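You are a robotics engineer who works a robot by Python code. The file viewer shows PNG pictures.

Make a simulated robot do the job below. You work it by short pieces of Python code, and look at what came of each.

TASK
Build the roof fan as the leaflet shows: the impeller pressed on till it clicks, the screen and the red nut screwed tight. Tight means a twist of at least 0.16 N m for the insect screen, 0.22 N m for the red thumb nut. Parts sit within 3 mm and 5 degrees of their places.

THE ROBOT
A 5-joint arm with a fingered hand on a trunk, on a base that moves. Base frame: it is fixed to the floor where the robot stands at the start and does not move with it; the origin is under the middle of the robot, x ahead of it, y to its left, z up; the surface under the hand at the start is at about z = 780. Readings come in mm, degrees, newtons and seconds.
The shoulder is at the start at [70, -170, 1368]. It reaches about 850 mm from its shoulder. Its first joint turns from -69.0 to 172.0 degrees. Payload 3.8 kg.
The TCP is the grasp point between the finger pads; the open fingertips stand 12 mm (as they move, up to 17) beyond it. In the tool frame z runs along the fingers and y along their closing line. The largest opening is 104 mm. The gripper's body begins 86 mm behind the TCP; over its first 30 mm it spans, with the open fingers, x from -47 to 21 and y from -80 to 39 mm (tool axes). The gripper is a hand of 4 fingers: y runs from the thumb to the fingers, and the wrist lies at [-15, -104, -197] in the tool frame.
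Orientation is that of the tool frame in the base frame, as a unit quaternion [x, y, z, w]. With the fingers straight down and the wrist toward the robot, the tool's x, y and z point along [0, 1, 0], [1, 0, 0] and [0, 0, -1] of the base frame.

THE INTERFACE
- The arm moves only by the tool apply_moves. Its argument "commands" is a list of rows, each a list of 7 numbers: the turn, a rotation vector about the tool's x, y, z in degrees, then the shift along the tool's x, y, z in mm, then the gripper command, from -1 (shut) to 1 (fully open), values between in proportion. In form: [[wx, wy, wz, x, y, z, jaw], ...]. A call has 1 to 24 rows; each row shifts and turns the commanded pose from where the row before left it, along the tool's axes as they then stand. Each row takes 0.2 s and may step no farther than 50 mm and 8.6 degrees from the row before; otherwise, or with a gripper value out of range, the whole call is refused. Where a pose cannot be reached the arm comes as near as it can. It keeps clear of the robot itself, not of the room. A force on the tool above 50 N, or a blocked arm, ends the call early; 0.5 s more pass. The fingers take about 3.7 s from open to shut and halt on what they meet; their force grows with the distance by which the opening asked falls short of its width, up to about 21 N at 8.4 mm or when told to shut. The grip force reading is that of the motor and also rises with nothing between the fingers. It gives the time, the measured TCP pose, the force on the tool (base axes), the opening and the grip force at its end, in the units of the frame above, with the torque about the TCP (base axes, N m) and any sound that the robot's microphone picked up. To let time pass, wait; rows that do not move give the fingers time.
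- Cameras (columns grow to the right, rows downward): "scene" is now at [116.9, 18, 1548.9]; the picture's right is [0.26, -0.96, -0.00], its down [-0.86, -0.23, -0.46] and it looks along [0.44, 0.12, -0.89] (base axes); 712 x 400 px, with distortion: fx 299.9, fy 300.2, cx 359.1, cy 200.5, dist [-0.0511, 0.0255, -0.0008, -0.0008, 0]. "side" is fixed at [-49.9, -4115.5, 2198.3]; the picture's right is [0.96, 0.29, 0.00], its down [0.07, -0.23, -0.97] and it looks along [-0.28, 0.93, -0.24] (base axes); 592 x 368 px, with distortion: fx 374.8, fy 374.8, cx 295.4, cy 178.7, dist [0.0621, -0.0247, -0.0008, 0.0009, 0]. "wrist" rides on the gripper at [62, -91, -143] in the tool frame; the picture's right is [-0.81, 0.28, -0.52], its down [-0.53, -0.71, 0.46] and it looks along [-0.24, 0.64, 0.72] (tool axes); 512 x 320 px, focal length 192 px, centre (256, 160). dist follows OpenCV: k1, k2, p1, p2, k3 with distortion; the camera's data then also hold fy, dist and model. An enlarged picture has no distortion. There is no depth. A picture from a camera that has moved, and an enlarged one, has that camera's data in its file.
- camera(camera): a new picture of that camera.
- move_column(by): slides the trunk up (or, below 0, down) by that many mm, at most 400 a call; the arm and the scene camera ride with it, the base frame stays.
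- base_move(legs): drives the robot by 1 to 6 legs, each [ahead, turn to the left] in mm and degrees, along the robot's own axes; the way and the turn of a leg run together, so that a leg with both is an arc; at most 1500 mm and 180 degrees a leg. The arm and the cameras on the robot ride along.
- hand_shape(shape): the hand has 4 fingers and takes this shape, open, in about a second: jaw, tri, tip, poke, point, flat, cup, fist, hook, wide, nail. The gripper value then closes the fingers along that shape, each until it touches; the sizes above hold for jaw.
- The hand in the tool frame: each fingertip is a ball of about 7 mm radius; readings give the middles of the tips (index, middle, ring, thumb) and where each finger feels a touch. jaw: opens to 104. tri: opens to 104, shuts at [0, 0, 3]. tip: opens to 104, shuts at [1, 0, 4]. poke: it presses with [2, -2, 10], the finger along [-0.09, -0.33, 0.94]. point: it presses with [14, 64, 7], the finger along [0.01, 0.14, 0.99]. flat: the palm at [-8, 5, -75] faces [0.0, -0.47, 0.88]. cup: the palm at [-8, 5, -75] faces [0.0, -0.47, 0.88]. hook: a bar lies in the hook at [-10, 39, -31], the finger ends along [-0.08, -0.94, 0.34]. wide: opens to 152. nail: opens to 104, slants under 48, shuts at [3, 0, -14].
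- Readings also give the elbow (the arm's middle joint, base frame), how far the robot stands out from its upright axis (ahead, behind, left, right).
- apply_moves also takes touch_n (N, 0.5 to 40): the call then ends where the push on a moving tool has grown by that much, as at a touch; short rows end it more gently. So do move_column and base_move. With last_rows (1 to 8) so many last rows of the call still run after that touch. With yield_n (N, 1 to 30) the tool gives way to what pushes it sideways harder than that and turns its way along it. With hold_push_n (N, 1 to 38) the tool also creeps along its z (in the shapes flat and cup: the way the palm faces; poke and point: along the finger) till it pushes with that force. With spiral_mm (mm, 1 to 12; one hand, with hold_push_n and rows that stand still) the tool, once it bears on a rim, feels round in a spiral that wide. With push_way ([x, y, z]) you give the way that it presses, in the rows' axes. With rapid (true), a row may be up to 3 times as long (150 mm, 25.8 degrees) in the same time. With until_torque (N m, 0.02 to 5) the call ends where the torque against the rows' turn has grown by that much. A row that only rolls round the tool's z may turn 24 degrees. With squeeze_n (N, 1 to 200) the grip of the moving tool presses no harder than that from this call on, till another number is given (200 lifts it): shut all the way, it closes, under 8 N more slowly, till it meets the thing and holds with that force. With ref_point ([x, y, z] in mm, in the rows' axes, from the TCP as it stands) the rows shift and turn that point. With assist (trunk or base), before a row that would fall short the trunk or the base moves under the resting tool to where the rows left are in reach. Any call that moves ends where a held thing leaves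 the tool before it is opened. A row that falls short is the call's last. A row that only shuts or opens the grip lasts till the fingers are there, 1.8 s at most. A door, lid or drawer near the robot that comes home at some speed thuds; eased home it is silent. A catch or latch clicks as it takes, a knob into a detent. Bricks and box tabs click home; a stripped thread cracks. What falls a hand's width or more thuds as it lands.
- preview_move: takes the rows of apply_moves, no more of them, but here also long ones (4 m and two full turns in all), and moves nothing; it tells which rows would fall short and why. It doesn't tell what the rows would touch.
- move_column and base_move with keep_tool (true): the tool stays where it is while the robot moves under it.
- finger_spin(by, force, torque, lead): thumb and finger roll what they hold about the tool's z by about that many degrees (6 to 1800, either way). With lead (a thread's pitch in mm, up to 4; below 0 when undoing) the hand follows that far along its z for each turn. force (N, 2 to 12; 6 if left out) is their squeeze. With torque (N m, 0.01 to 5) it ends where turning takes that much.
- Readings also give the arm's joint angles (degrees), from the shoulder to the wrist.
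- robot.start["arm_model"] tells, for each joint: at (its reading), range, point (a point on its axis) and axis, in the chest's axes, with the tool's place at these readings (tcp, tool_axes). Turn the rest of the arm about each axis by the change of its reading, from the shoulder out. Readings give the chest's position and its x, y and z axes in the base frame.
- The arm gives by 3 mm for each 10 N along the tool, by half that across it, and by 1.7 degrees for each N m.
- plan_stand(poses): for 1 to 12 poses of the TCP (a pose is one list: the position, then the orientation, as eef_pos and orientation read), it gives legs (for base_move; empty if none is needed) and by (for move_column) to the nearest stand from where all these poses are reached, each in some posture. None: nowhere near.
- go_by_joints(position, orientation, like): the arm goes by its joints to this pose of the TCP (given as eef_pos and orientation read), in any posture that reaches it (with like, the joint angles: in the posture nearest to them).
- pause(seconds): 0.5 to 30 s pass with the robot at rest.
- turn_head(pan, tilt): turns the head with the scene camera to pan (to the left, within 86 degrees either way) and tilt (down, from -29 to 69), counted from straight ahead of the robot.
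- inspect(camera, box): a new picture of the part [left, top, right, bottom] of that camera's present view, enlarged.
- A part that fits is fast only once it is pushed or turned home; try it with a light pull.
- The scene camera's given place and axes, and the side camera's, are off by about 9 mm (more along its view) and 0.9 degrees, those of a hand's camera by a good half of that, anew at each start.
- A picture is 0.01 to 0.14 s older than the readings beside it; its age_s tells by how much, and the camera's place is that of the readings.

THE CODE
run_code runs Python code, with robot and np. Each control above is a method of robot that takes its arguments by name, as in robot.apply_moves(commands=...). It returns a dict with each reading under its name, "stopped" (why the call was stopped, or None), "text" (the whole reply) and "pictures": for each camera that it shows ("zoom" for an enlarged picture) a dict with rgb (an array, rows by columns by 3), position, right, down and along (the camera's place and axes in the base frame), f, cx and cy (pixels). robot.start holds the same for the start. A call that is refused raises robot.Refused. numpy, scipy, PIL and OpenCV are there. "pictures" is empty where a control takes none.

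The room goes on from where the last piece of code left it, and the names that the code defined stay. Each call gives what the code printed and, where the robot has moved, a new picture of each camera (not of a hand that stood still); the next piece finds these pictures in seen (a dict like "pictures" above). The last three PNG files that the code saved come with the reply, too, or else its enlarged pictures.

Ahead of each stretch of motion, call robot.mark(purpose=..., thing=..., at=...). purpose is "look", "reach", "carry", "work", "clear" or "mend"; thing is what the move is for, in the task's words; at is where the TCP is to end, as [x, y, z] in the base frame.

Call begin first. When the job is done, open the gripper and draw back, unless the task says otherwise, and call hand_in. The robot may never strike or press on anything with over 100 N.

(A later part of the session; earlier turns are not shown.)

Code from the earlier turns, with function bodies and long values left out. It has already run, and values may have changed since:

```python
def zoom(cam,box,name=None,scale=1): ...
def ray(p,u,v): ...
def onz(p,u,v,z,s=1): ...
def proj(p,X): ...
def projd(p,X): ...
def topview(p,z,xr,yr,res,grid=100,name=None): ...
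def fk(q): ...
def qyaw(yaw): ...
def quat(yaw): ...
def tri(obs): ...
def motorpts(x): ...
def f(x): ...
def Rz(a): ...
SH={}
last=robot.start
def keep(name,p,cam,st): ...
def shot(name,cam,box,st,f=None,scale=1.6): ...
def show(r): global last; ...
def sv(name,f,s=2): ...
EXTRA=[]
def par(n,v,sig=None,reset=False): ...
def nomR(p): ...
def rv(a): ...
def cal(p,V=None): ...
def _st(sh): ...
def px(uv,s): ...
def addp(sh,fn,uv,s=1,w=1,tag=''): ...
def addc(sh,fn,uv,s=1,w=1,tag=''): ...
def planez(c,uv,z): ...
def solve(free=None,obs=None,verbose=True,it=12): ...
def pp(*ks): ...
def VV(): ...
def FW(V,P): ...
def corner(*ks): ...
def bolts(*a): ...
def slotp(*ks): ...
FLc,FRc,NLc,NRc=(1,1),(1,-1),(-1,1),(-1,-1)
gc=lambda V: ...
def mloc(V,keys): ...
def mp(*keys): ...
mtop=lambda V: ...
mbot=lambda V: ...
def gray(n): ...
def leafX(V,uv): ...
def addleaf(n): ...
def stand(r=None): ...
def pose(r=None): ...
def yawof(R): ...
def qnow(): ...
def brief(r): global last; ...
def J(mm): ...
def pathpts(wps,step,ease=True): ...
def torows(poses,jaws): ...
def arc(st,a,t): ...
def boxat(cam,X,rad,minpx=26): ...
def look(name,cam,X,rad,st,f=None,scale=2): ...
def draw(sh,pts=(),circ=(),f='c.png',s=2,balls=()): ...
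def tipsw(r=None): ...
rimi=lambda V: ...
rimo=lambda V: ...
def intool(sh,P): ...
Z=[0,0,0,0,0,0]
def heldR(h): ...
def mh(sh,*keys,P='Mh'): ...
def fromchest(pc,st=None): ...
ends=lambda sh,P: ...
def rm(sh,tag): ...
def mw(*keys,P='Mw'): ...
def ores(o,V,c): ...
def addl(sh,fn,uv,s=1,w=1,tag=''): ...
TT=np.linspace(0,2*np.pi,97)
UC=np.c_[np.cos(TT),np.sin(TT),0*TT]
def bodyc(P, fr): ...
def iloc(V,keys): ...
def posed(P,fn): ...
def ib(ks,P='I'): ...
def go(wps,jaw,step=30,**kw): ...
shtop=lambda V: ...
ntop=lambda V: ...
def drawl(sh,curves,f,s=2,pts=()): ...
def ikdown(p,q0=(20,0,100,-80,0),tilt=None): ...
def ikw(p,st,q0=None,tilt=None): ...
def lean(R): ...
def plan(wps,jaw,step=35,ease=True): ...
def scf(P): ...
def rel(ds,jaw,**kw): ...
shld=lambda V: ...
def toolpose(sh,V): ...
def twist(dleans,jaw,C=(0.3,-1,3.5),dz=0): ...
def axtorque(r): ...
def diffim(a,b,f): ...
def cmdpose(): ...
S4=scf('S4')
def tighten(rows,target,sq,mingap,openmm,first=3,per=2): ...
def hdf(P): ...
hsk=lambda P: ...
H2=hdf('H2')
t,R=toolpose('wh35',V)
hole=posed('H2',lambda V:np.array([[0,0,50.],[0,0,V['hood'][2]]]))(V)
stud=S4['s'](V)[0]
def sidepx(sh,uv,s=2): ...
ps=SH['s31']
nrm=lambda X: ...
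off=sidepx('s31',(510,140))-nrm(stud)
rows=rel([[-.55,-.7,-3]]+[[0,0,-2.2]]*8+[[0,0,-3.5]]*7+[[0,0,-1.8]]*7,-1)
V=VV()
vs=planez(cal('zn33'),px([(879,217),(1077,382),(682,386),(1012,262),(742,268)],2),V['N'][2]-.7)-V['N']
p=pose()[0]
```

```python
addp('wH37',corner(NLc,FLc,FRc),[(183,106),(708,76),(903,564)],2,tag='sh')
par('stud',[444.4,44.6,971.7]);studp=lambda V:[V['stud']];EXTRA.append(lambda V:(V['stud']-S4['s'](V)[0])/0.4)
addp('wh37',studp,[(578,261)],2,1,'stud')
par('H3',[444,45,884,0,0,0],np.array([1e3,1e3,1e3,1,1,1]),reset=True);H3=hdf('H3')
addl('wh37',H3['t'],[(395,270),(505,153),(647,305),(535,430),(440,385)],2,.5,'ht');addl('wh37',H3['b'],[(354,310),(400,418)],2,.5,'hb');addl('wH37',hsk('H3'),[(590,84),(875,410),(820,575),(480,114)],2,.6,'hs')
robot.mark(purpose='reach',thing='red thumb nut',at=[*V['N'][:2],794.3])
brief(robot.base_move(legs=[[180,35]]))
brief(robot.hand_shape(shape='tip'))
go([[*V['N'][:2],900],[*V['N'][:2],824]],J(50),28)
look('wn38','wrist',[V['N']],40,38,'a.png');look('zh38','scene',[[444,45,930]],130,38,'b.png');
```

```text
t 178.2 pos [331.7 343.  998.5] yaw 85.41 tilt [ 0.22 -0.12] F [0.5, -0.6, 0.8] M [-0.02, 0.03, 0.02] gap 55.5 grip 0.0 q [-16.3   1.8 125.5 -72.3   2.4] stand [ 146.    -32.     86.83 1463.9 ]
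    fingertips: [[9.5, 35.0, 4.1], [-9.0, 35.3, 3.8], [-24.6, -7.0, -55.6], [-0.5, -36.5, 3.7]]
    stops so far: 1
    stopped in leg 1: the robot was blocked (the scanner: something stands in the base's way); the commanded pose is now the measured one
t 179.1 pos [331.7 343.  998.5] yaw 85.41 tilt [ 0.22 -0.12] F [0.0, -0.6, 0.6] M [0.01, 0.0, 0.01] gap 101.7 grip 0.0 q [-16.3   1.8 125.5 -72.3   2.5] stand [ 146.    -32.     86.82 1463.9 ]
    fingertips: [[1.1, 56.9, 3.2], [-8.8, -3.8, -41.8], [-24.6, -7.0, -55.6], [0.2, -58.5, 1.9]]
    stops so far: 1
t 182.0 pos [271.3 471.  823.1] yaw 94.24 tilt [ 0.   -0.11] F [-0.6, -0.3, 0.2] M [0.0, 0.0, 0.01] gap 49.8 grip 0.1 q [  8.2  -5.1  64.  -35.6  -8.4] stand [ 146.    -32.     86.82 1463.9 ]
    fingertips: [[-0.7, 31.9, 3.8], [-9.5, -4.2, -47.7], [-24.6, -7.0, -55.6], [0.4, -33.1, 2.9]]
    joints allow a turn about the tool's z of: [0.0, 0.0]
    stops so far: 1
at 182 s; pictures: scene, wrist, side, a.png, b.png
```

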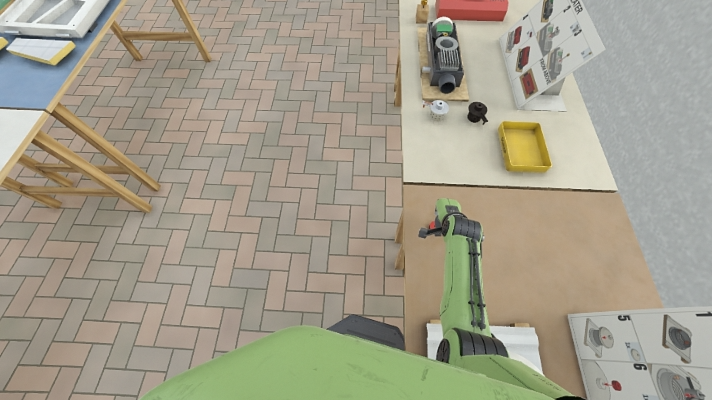

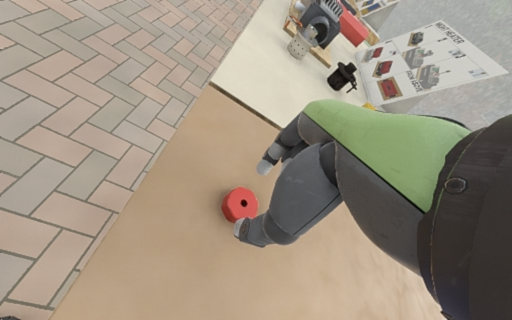

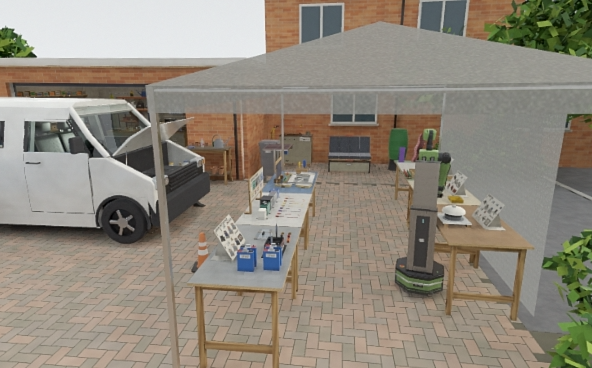

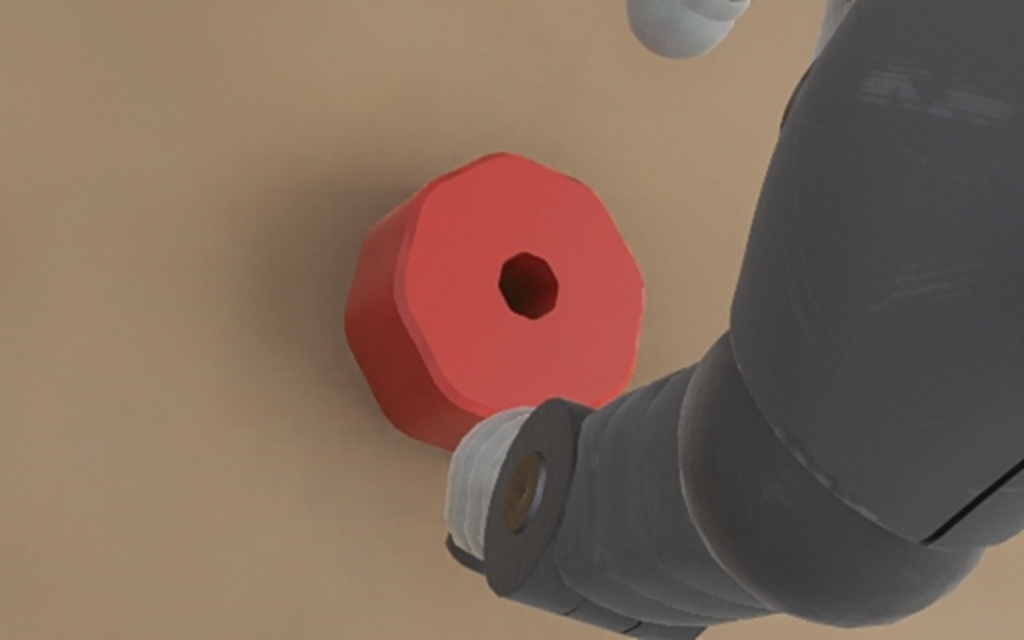

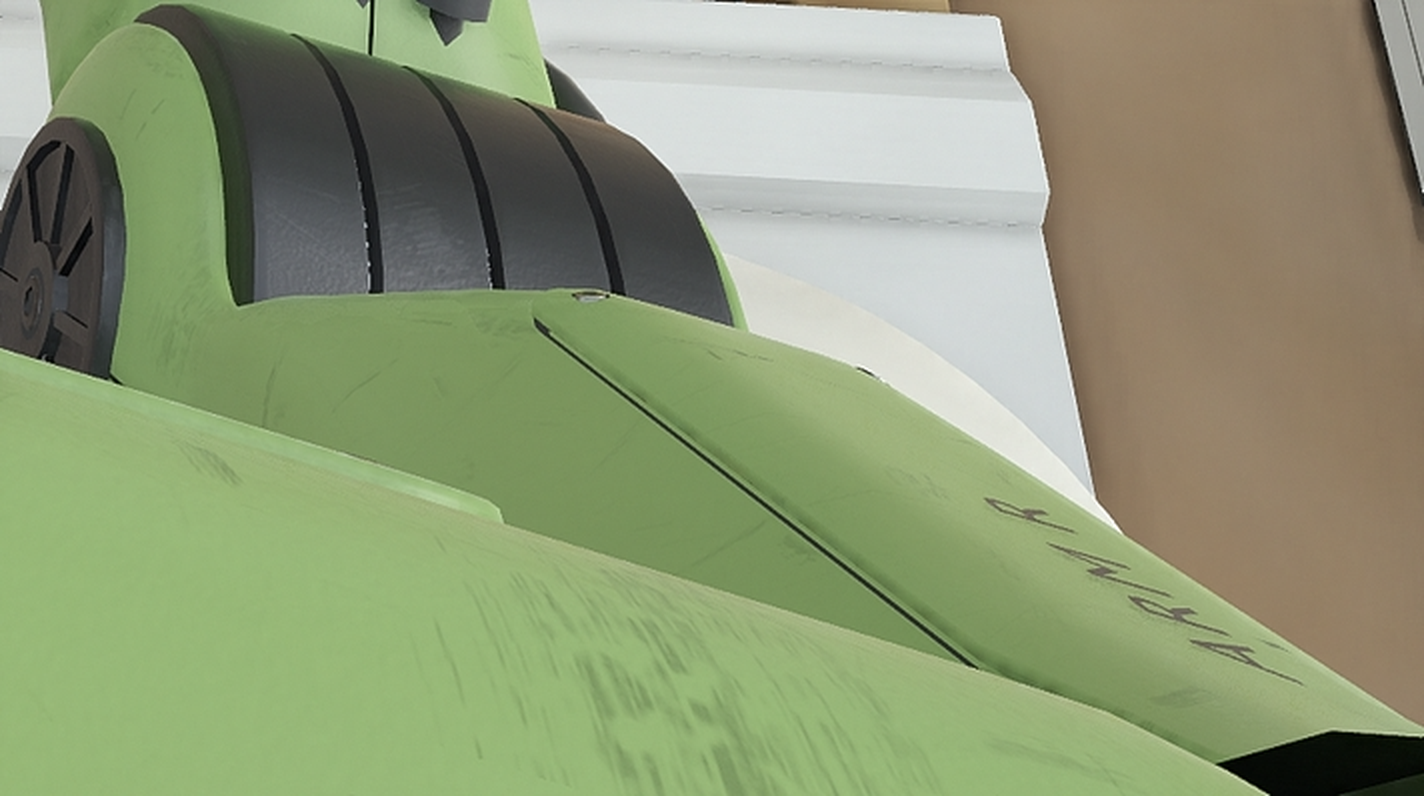

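```python
shot('s38','side',[400,195,475,245],38,'c.png',2);shot('s38b','side',[445,200,470,221],38);diffim('s37','s38b','b.png')
addp('wn38',ntop,[(528.5,286)],2,1,'n')
par('nut',[18,35,16.5]);EXTRA.append(lambda V:(V['N'][2]-V['nut'][2]-V['tz'])/0.3)
def nv(V,ks,z): return np.array([[V['nut'][0]*np.cos(np.radians(45*k)),V['nut'][0]*np.sin(np.radians(45*k)),z] for k in ks])
def nvt(ks,top=True): return lambda V:nv(V,ks,-.9 if top else -V['nut'][2]+.9)@rv([0,0,V['nut'][1]]).T+V['N']
solve(verbose=False);V=VV();draw('wn38',pts=np.r_[nvt(range(8))(V),nvt(range(8),False)(V)],f='a.png')
print((proj(cal('wn38'),nvt(range(8))(V))+.5)*2)
pp('N','H3','stud','nt_wrist38');t,R=toolpose('wn38',V);print(t,V['N']-t);print(cmdpose()-tipsw())
```

```text
[[644.03 284.39]
 [593.72 191.78]
 [504.4  152.72]
 [421.13 191.05]
 [394.38 293.14]
 [448.05 398.39]
 [548.3  435.44]
 [628.21 384.5 ]]
N [274.03 471.67 795.91] +- [0.83 1.06 1.42]
H3 [443.51  44.64 886.13   0.03  -0.41   0.23] +- [1.57 0.98 2.18 1.   0.55 0.73]
stud [444.51  44.56 971.74] +- [0.7  0.58 1.23]
nt_wrist38 [-0.09  0.01 -0.02] +- [0.61 0.64 0.74]
[272.18 471.15 823.11] [  1.84   0.52 -27.2 ]
[[1.36 0.14 0.76]
 [1.92 0.39 1.19]
 [2.65 0.05 0.29]
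 [2.65 1.04 0.73]]
at 182 s; pictures: scene, wrist, side, c.png, b.png, a.png
```

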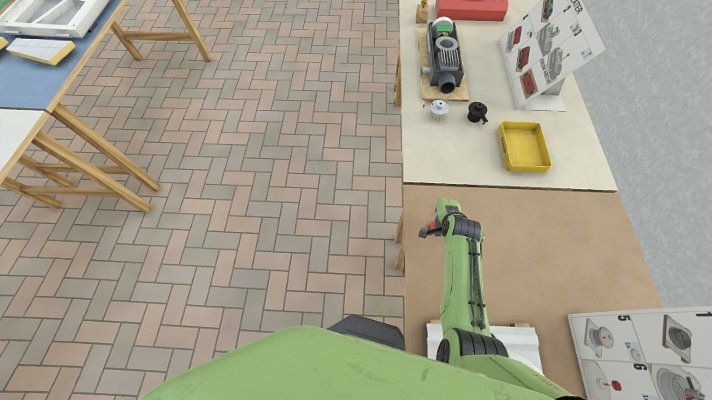

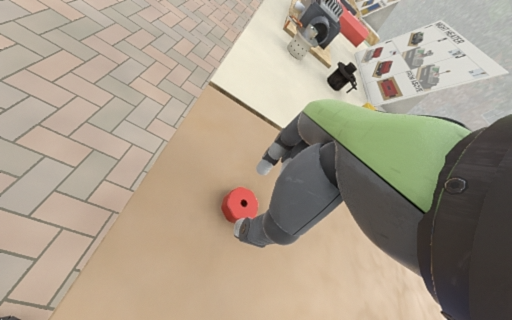

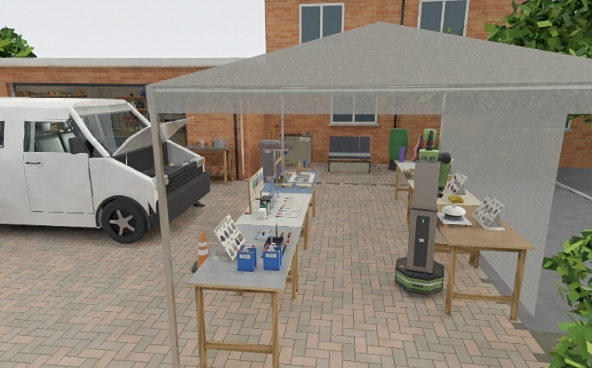

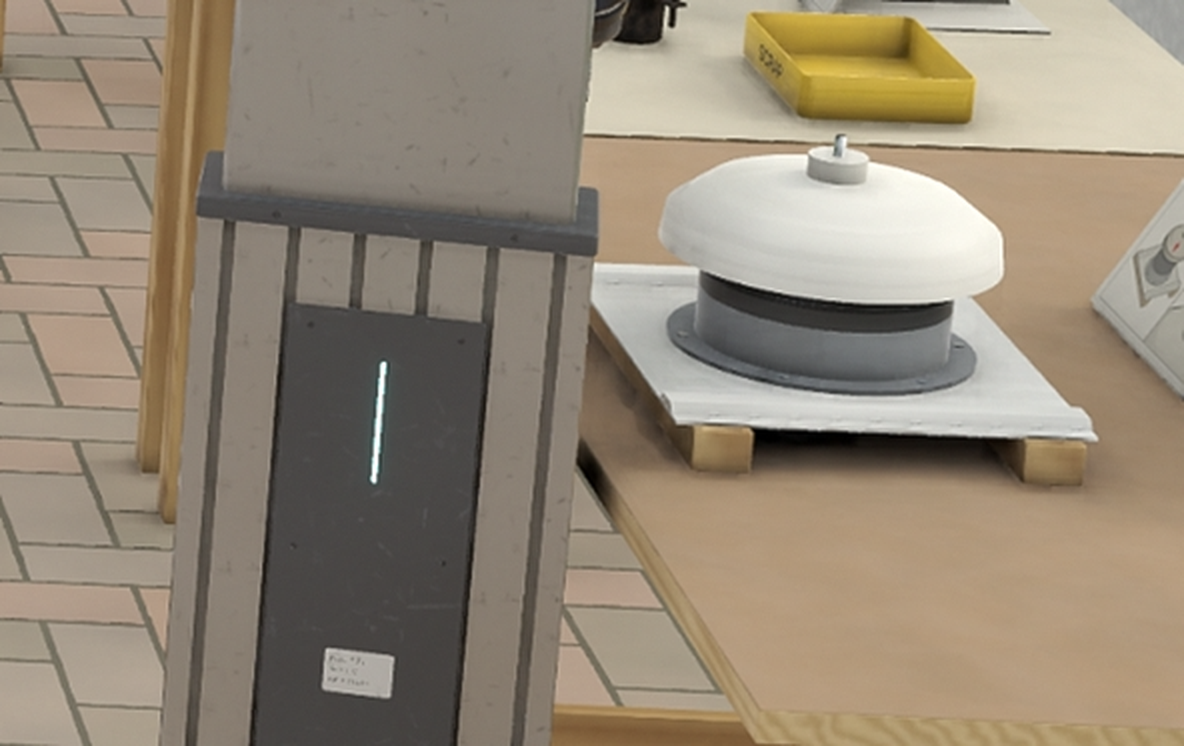

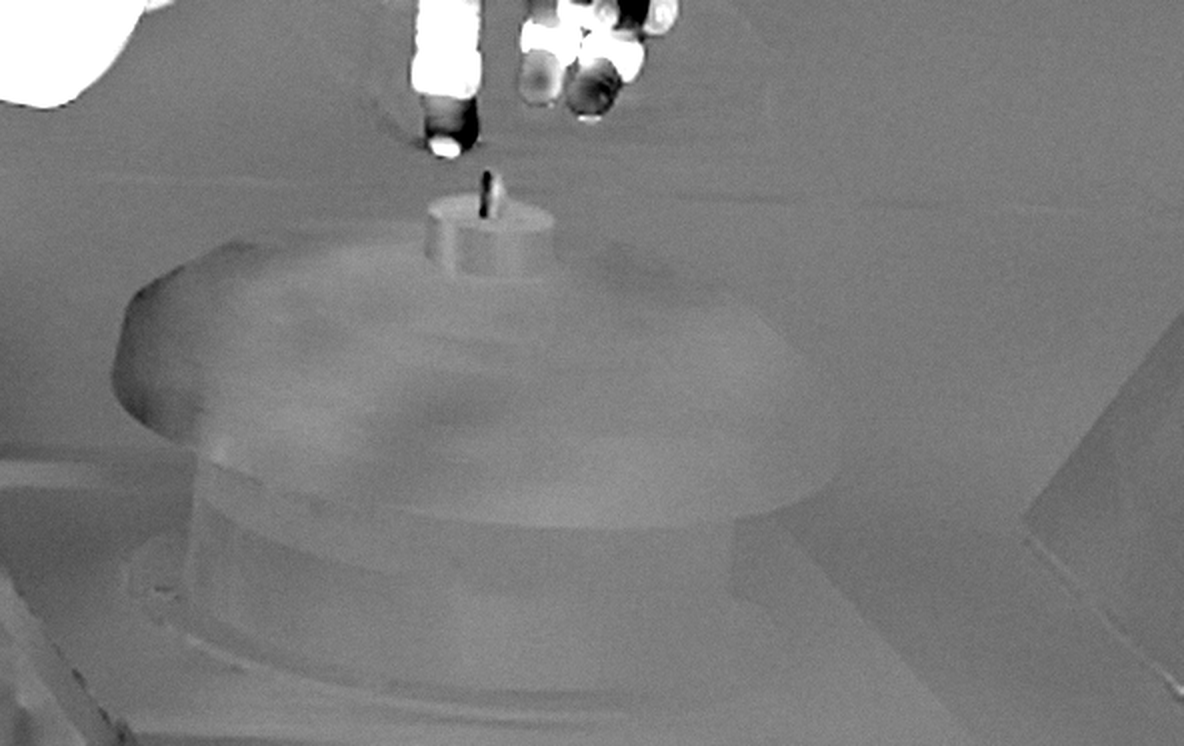

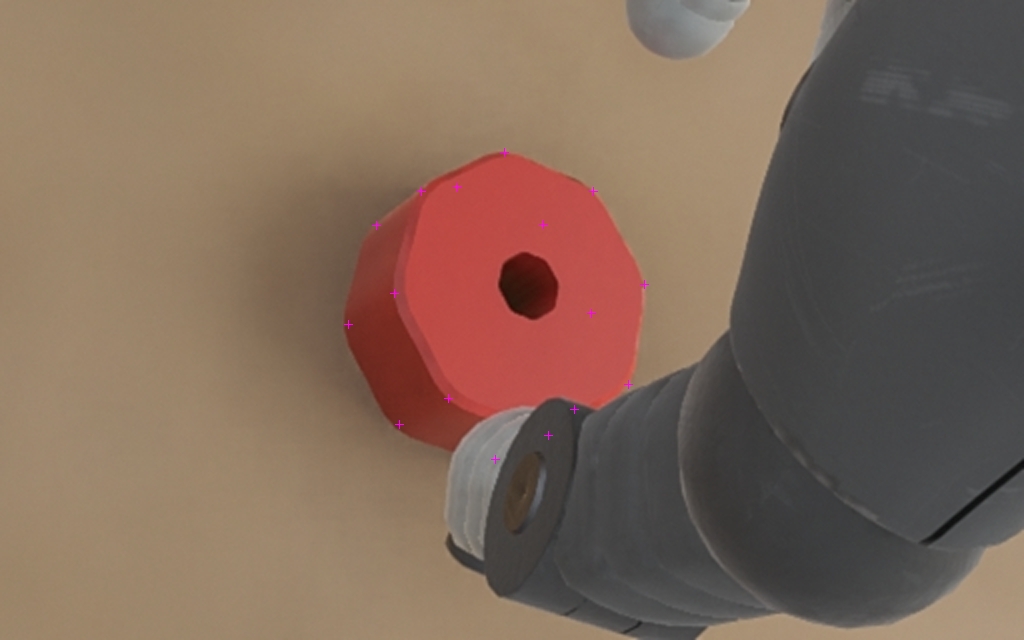

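```python
addp('wn38',nvt([0,2,4]),[(645,287),(503,152),(393,293)],2,.3,'nv');addp('wn38',nvt([4],False),[(344,326)],2,.3,'nv')
addl('wn11',lambda V:np.c_[UC[:,:2]*V['nut'][0],0*TT-V['nut'][2]+.9]+V['N'],[(548,565),(258,337)],2,.3,'nb');addl('wn35',lambda V:np.c_[UC[:,:2]*V['nut'][0],0*TT-V['nut'][2]+.9]+V['N'],[(585,503),(689,450)],2,.3,'nb')
solve(verbose=1.6);V=VV();pp('N','nut','tz');t,R=toolpose('wn38',V)
d=V['N']+[0,0,-2.8]-R@[0.2,-0.6,0]-t;d[0]-=.4;print(d)
p=pose()[0]
go([p+[d[0],d[1],-14],p+d],J(46),6,touch_n=3)
look('wn39','wrist',[V['N']],40,39);draw('wn39',pts=np.r_[nvt(range(8))(V),[V['N']]],f='a.png',balls=tipsw())
```

```text
wt3/tips:1.7 zs0/sb:1.8
N [273.89 471.31 796.52] +- [0.8  0.95 1.17]
nut [18.21 34.76 16.28] +- [0.44 1.41 0.68]
tz [780.29] +- [1.03]
[  1.41   0.78 -29.43]
t 183.8 pos [275.1 474.  793.3] yaw 93.67 tilt [0. 0.] F [-0.2, -0.5, 1.0] M [0.03, -0.03, 0.03] gap 45.6 grip 0.1 q [ 11.5  -4.4  53.1 -28.   -7.5] stand [ 146.    -31.9    86.82 1463.9 ]
    fingertips: [[-0.2, 29.6, 4.0], [-9.2, -4.1, -48.1], [-24.6, -7.0, -55.6], [0.2, -31.4, 3.4]]
    joints allow a turn about the tool's z of: [0.0, 0.0]
    stops so far: 1
at 184 s; pictures: scene, wrist, side, a.png
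```

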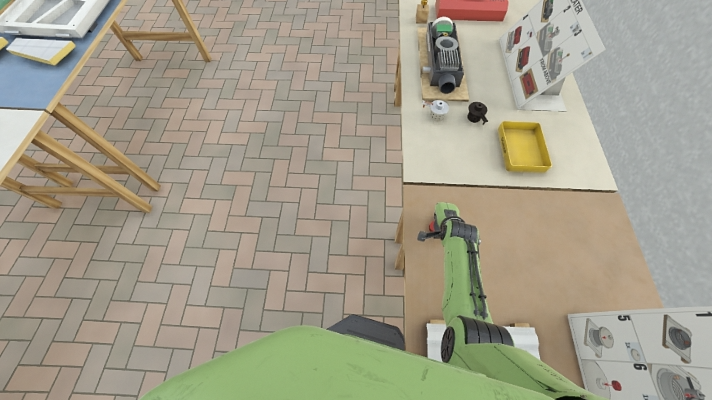

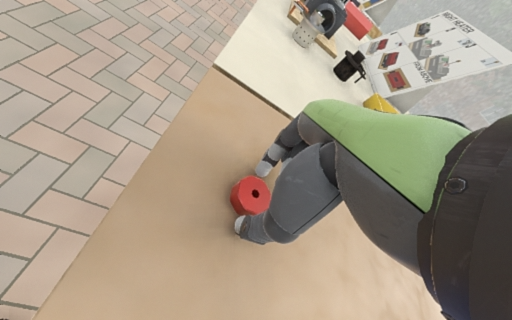

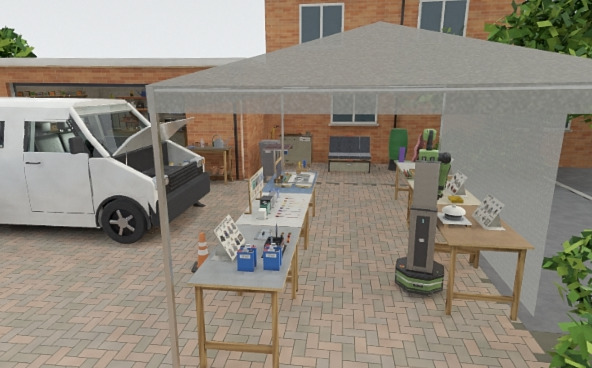

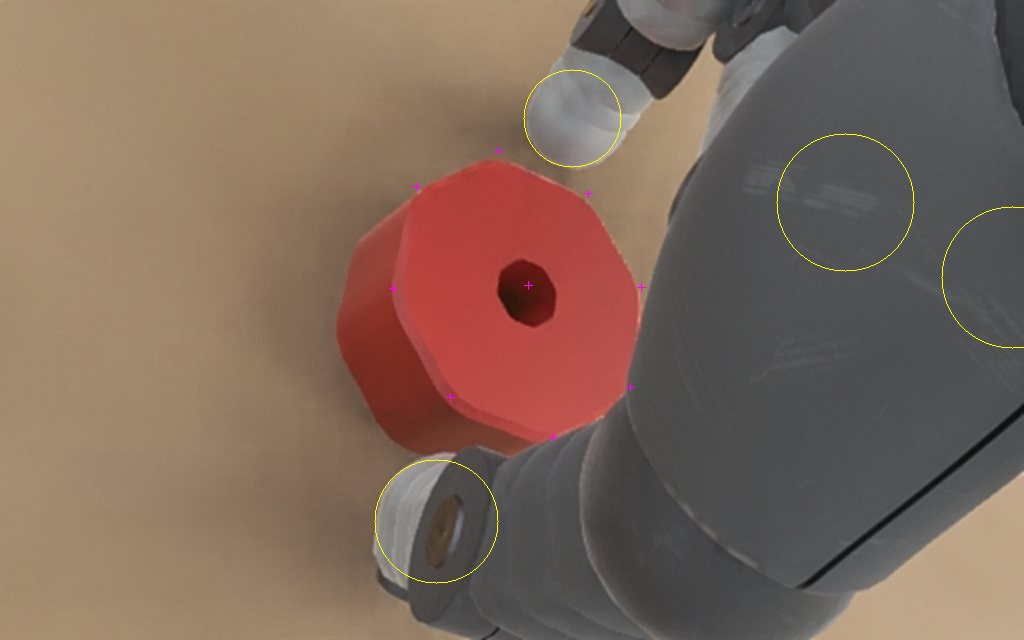

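```python
addp('wn39',ntop,[(527,293)],2,1,'n');solve(verbose=False);V=VV();t,R=toolpose('wn39',V);o=R.T@(V['N']-t);print(o)
d=R@[o[0]-.3,o[1]+.7,0]*.8;d[2]=0
brief(robot.apply_moves(commands=rel([d],J(42))+[Z+[-1]]*2,squeeze_n=9))
look('wn40','wrist',[pose()[0]],40,40,'a.png')
if 24<last['finger_gap']<38:
    robot.mark(purpose='carry',thing='red thumb nut',at=[444.5,44.6,982])
    s2=arc(stand(),-163,-30.8);a=ikw([444.5,44.6,1010],s2);print(s2,a[:3])
    p=pose()[0];go([[p[0],p[1],860],fromchest(a[4])],-1,30)
    look('wn41','wrist',[pose()[0]],40,41,'b.png')
```

```text
[ 1.72 -1.45 -1.64]
t 185.7 pos [274.7 473.3 794. ] yaw 93.67 tilt [0. 0.] F [-0.3, -0.2, 0.2] M [-0.02, 0.0, -0.01] gap 28.7 grip 9.0 q [ 11.5  -4.5  53.1 -28.   -7.5] stand [ 146.    -31.9    86.82 1463.9 ]
    mean force: [-0.08, 0.02, 0.06]
    fingertips: [[1.4, 21.5, 4.7], [-9.1, -3.8, -54.8], [-24.9, -6.4, -63.5], [-0.5, -22.1, 2.9]]
    touch: [[-0.1, 17.9, 4.0], -, -, [0.2, -16.0, 3.2]]
    joints allow a turn about the tool's z of: [0.0, 0.0]
    stops so far: 1
(np.float64(94.69810810771327), np.float64(-184.55463767059538), np.float64(56.02430139004447), 1463.9) (array([-15.7 ,   1.46, 127.58, -74.89,   2.35]), np.float64(0.007994893469324261), np.float64(54.54254824702025))
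t 188.5 pos [ 329.8  341.5 1010.8] yaw 85.30 tilt [0.02 0.46] F [0.3, -0.2, 0.5] M [0.01, 0.05, 0.02] gap 28.7 grip 8.8 q [-16.2   1.5 127.7 -74.2   2.4] stand [ 146.2   -32.5    86.82 1463.9 ]
    fingertips: [[1.4, 21.5, 4.7], [-9.0, -1.8, -58.7], [-24.4, -4.0, -66.0], [-0.5, -22.1, 2.9]]
    touch: [[-0.4, 18.5, 4.0], -, -, [1.0, -16.4, 3.1]]
    joints allow a turn about the tool's z of: [0.0, 0.0]
    stops so far: 1
at 188 s; pictures: scene, wrist, side, a.png, b.png
```

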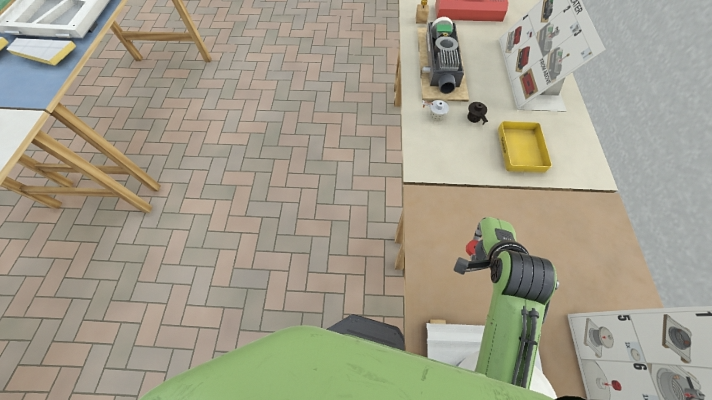

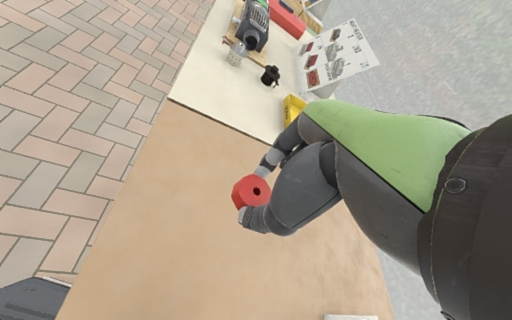

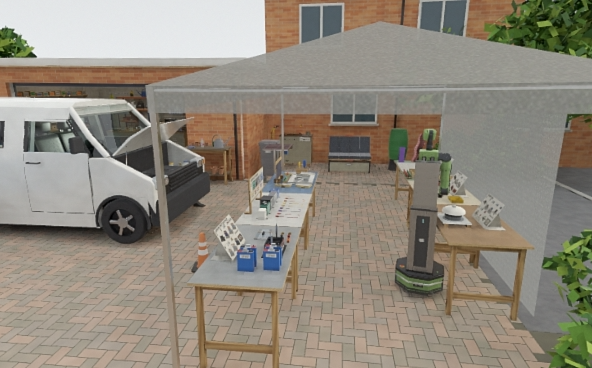

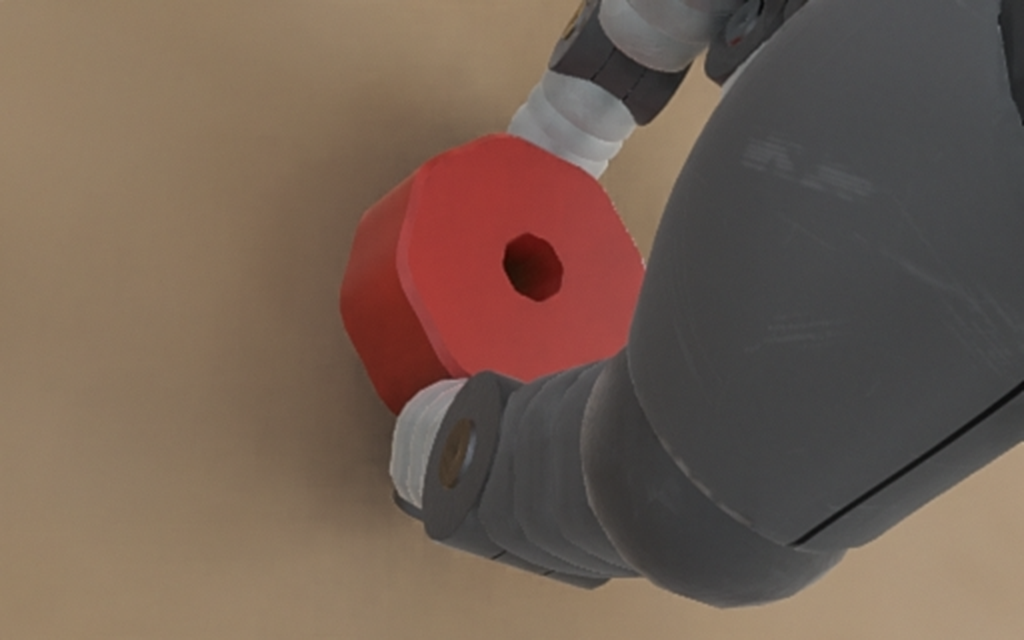

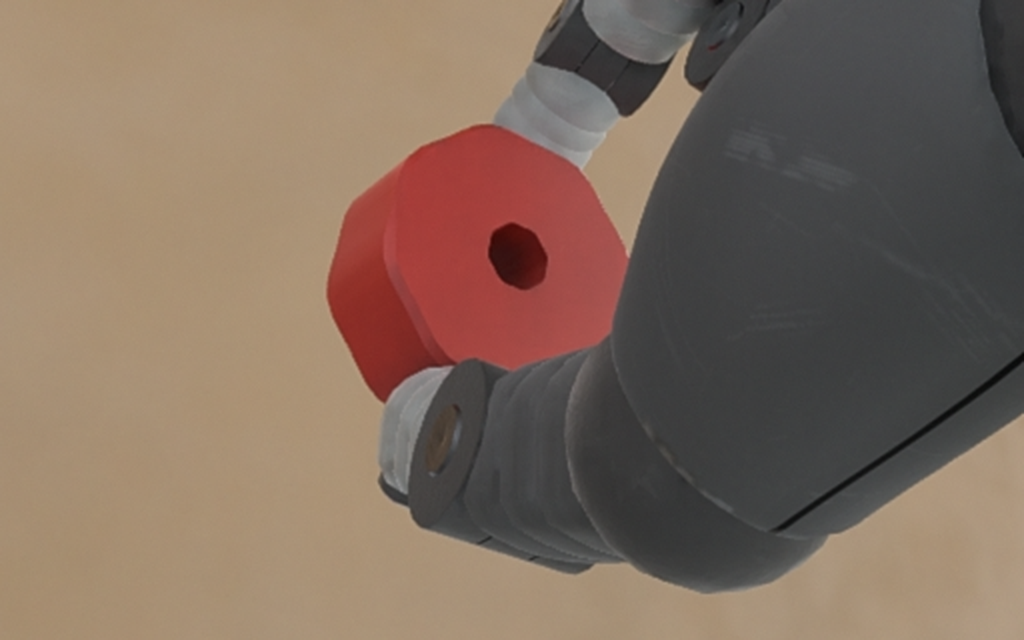

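```python
brief(robot.base_move(legs=[[-163,-30.8]]))
if last['stopped'] is None:
    go([[444.5,44.6,993]],-1,8)
    look('wn42','wrist',[pose()[0],[444,45,950]],36,42,'a.png');look('zn42','scene',[pose()[0],[444,45,950]],40,42,'b.png');shot('s42','side',[451,200,464,211],42,'c.png',2)
    look('wH42','wrist',[[444,45,900]],170,42);look('wl42','wrist',[[690,290,785],[730,-123,785],[800,300,1047]],10,42);addleaf('wl42')
    look('zl42','scene',[[690,290,785],[730,-123,785],[879,-96,1047],[800,300,1047]],10,42);addleaf('zl42')
```

```text
t 190.8 pos [ 445.7   37.  1011.3] yaw 53.89 tilt [0.22 0.29] F [-0.7, -1.1, 0.0] M [0.05, 0.01, 0.02] gap 28.7 grip 9.2 q [-16.    1.6 127.6 -74.3   2.4] stand [  92.1  -187.5    55.38 1465.  ]
    fingertips: [[1.4, 21.5, 4.7], [-9.0, -1.8, -58.7], [-24.4, -4.0, -66.0], [-0.5, -22.1, 2.9]]
    touch: [[-0.3, 18.2, 3.5], -, -, [0.7, -16.4, 3.1]]
    stops so far: 1
t 192.7 pos [444.2  45.9 993.5] yaw 54.62 tilt [-0.18 -0.18] F [-0.1, -0.3, -1.1] M [-0.01, 0.01, 0.02] gap 28.7 grip 9.1 q [-15.4   0.5 123.6 -71.5   1.1] stand [  93.8  -187.4    55.35 1463.7 ]
    fingertips: [[1.4, 21.5, 4.7], [-9.0, -1.8, -58.7], [-24.4, -4.0, -66.0], [-0.5, -22.1, 2.9]]
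    touch: [[0.7, 18.7, 4.6], -, -, [0.5, -15.5, 2.9]]
    joints allow a turn about the tool's z of: [0.0, 0.0]
    stops so far: 1
wl42 17
zl42 70
at 193 s; pictures: scene, wrist, side, a.png, b.png, c.png
```

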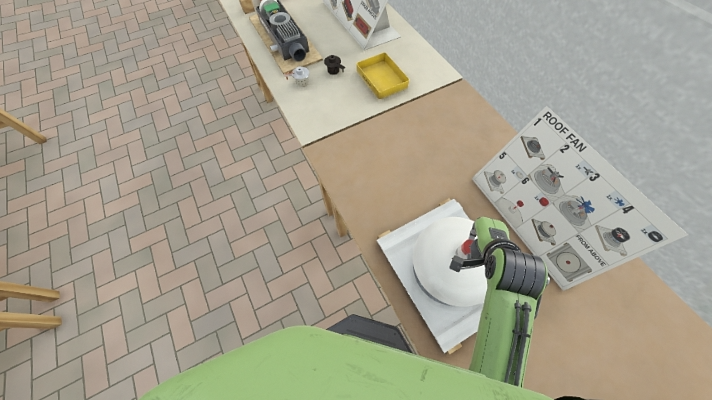

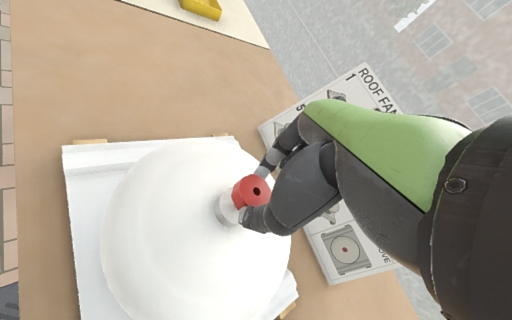

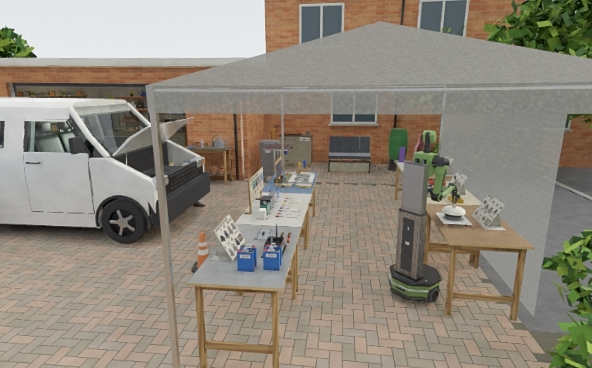

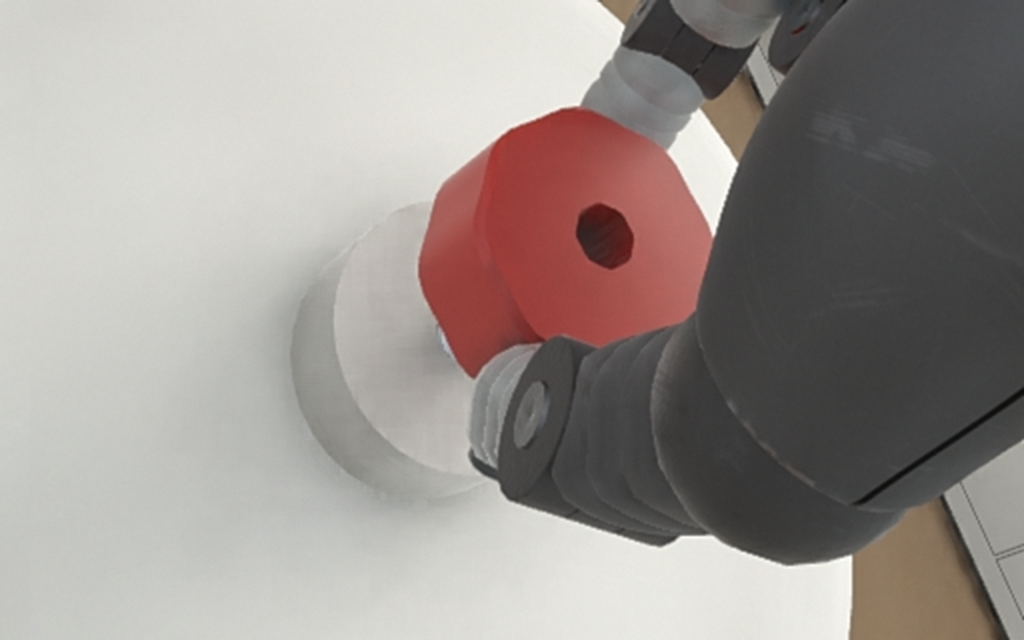

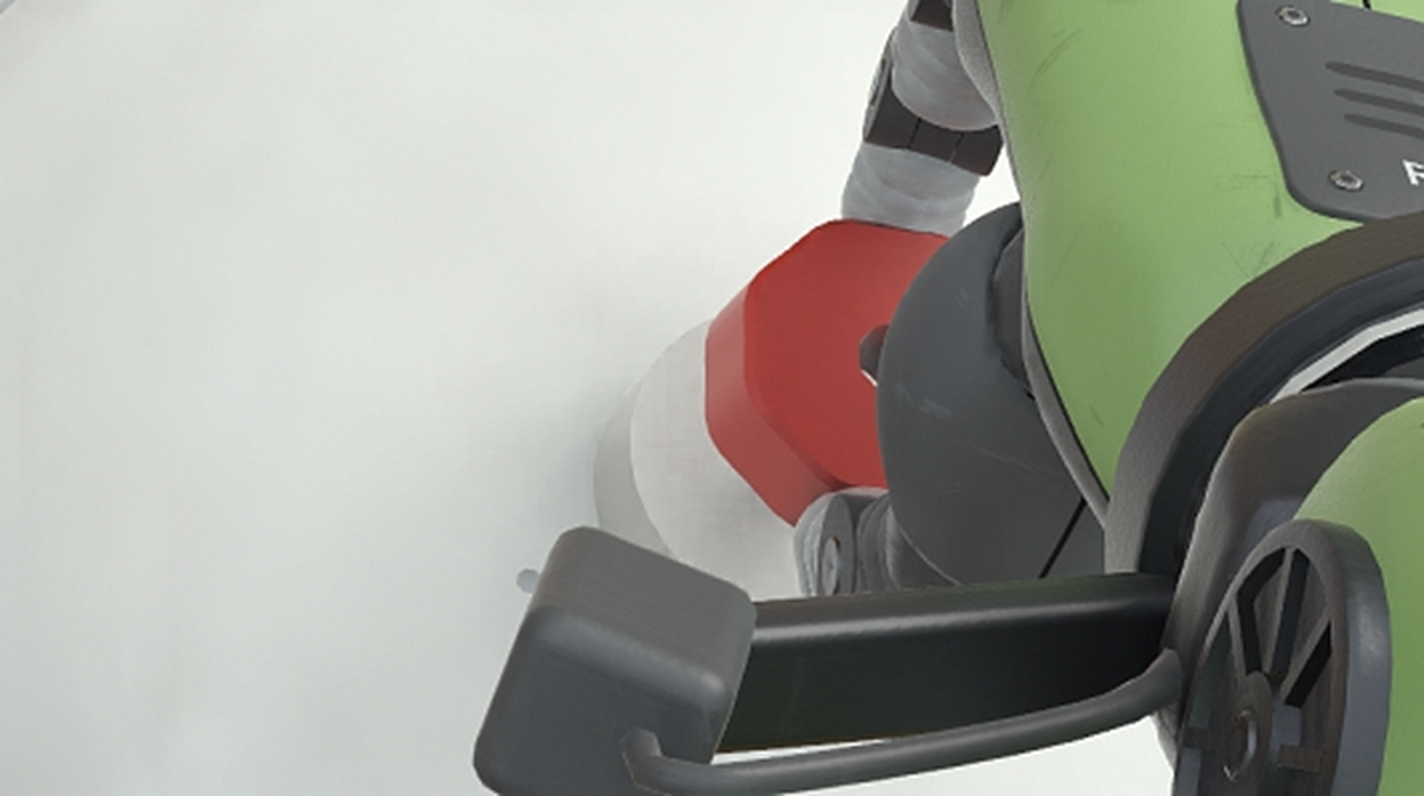

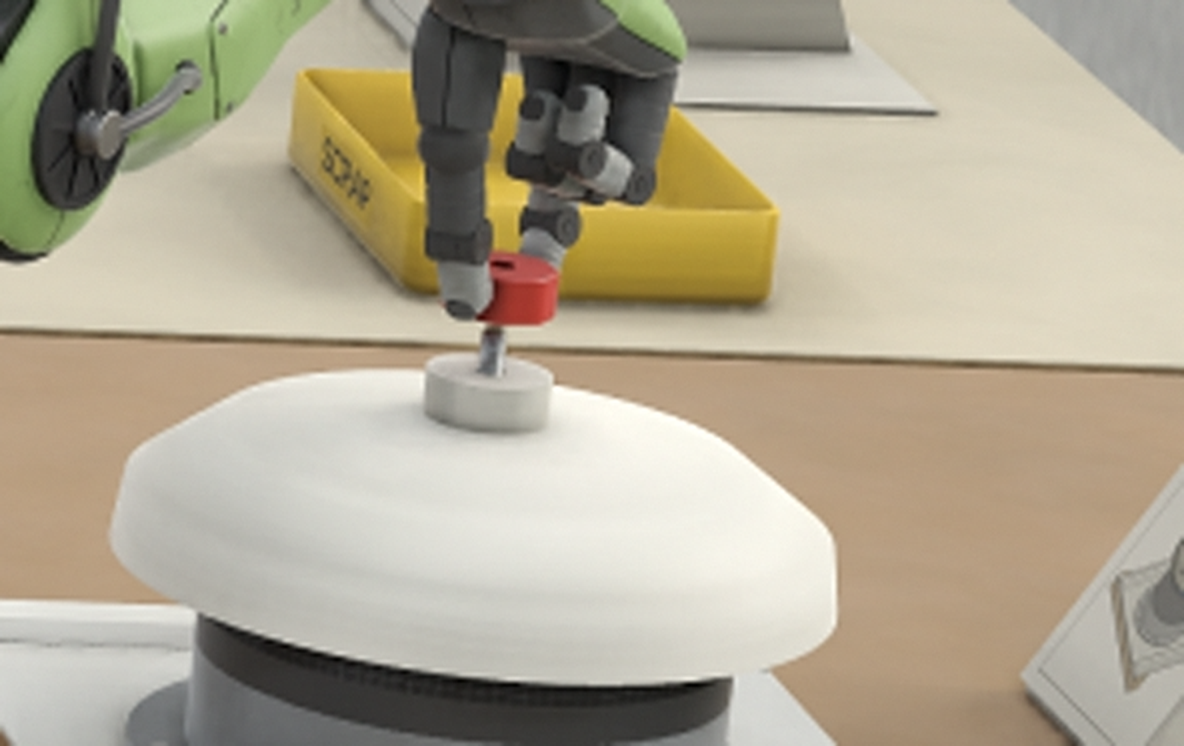

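```python
addl('wn42',H3['t'],[(333,315),(425,202),(380,433),(450,474),(365,233)],2,.5,'ht');addl('wn42',H3['b'],[(291,355),(335,460)],2,.5,'hb')
addl('zn42',H3['t'],[(630,440),(700,325),(660,537)],2,.4,'ht');addl('zn42',H3['b'],[(593,475)],2,.4,'hb')
par('N2',[444.4,45,996,-4,0,0],np.array([1e3,1e3,1e3,1e3,1.5,1.5]),reset=True)
def n2v(P,ks,top=True): return posed(P,lambda V:nv(V,ks,-.9 if top else -V['nut'][2]+.9))
addp('wn42',posed('N2',lambda V:np.zeros((1,3))),[(605,236)],2,1,'n')
addp('wn42',n2v('N2',[2,4]),[(572,106),(475,232)],2,.3,'nv');addp('wn42',n2v('N2',[4],False),[(418,270)],2,.3,'nv')
ncirc=lambda P,top:bodyc(P,lambda V:(V['nut'][0],-.9 if top else -V['nut'][2]+.9))
addl('zn42',ncirc('N2',True),[(835,220),(755,274)],2,.4,'nv');addl('zn42',ncirc('N2',False),[(706,428),(709,328)],2,.4,'nv')
def sideobs(sh,uv,fn):
    q=sidepx(sh,uv);q0=sidepx('s37',(496,172.5))
    EXTRA.append(lambda V:((q-q0)-(nrm(fn(V))-nrm(V['stud'])))*4050/0.4)
sideobs('s42',(502.5,264.5),lambda V:V['N2'][:3]);sideobs('s42',(489.5,372),lambda V:H3['c'](V)[0])
solve(verbose=1.5);V=VV();pp('N2','H3','stud','nt_wrist42');t,R=toolpose('wn42',V)
nb=posed('N2',lambda V:np.array([0,0,-V['nut'][2]]))(V);print(t,R.T@(V['N2'][:3]-t),nb,V['stud']-nb,H3['c'](V))
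print(cmdpose()-tipsw())
```

```text
wt3/tips:1.5 wb9/mw:1.5 zs0/sb:1.8 zs1/sb:1.6 wn42/nv:1.7
N2 [445.08  46.66 994.84  -6.2   -0.07   0.55] +- [0.69 0.6  1.22 1.87 1.32 1.33]
H3 [444.24  44.98 884.91   0.05  -0.38   0.18] +- [1.06 0.84 1.42 1.   0.53 0.69]
stud [444.46  44.51 972.29] +- [0.63 0.55 1.17]
nt_wrist42 [-0.16 -0.7  -0.58] +- [0.44 0.5  0.64]
[444.89  44.63 993.98] [ 1.02  1.76 -0.86] [444.93  46.64 978.45] [-0.47 -2.13 -6.16] [[444.46  45.47 956.99]]
[[ 1.51 -1.22  0.29]
 [ 0.32 -1.41 -0.2 ]
 [ 1.02 -1.72 -1.5 ]
 [ 0.2  -0.58 -0.7 ]]
at 193 s; pictures: scene, wrist, side
```

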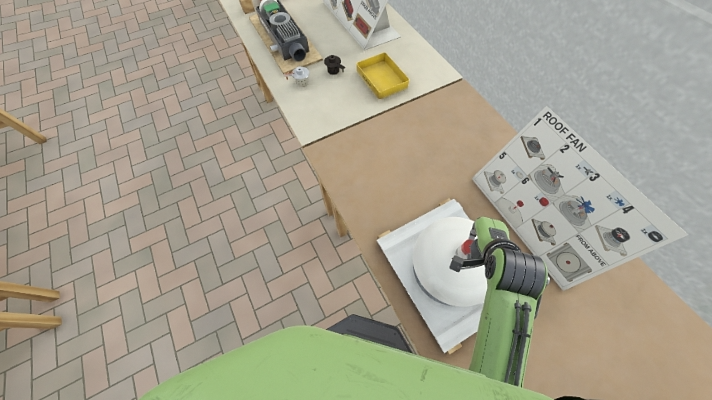

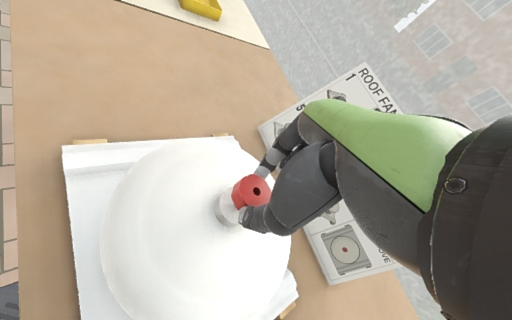

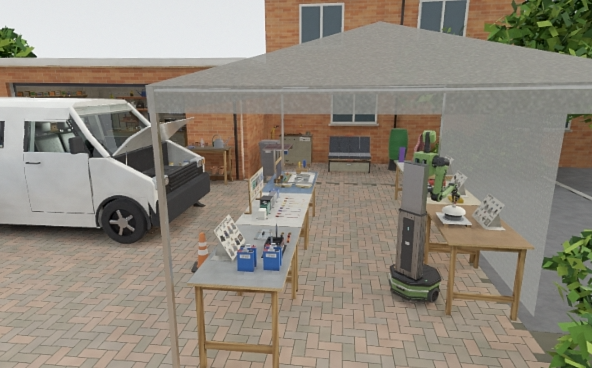

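```python
rows=rel([[-.4,-2.0,-1.5],[0,0,-1.5]]+[[0,0,-1.3]]*14,-1)
brief(robot.apply_moves(commands=rows,touch_n=3))
look('wn43','wrist',[pose()[0],[444,45,950]],36,43,'a.png');look('zn43','scene',[pose()[0],[444,45,950]],40,43,'b.png');shot('s43','side',[451,200,464,211],43,'c.png',2);
```

```text
t 196.1 pos [444.8  42.7 976.6] yaw 54.62 tilt [-0.18 -0.18] F [0.0, -0.2, -1.6] M [0.03, -0.03, 0.02] gap 28.0 grip 8.8 q [-16.3   0.6 121.1 -67.9   1.1] stand [  94.   -187.3    55.35 1463.6 ]
    fingertips: [[0.2, 23.2, 4.5], [-9.0, -1.8, -58.7], [-24.4, -4.0, -66.0], [-0.5, -22.1, 2.9]]
    touch: [[0.4, 17.9, 4.4], -, -, [0.9, -15.8, 3.1]]
    joints allow a turn about the tool's z of: [0.0, 0.0]
    stops so far: 1
    stopped in row 14: the force on the tool changed by as much as was asked; the commanded pose now lies on the row's line, as far along as the tool got
at 196 s; pictures: scene, wrist, side, a.png, b.png, c.png
```

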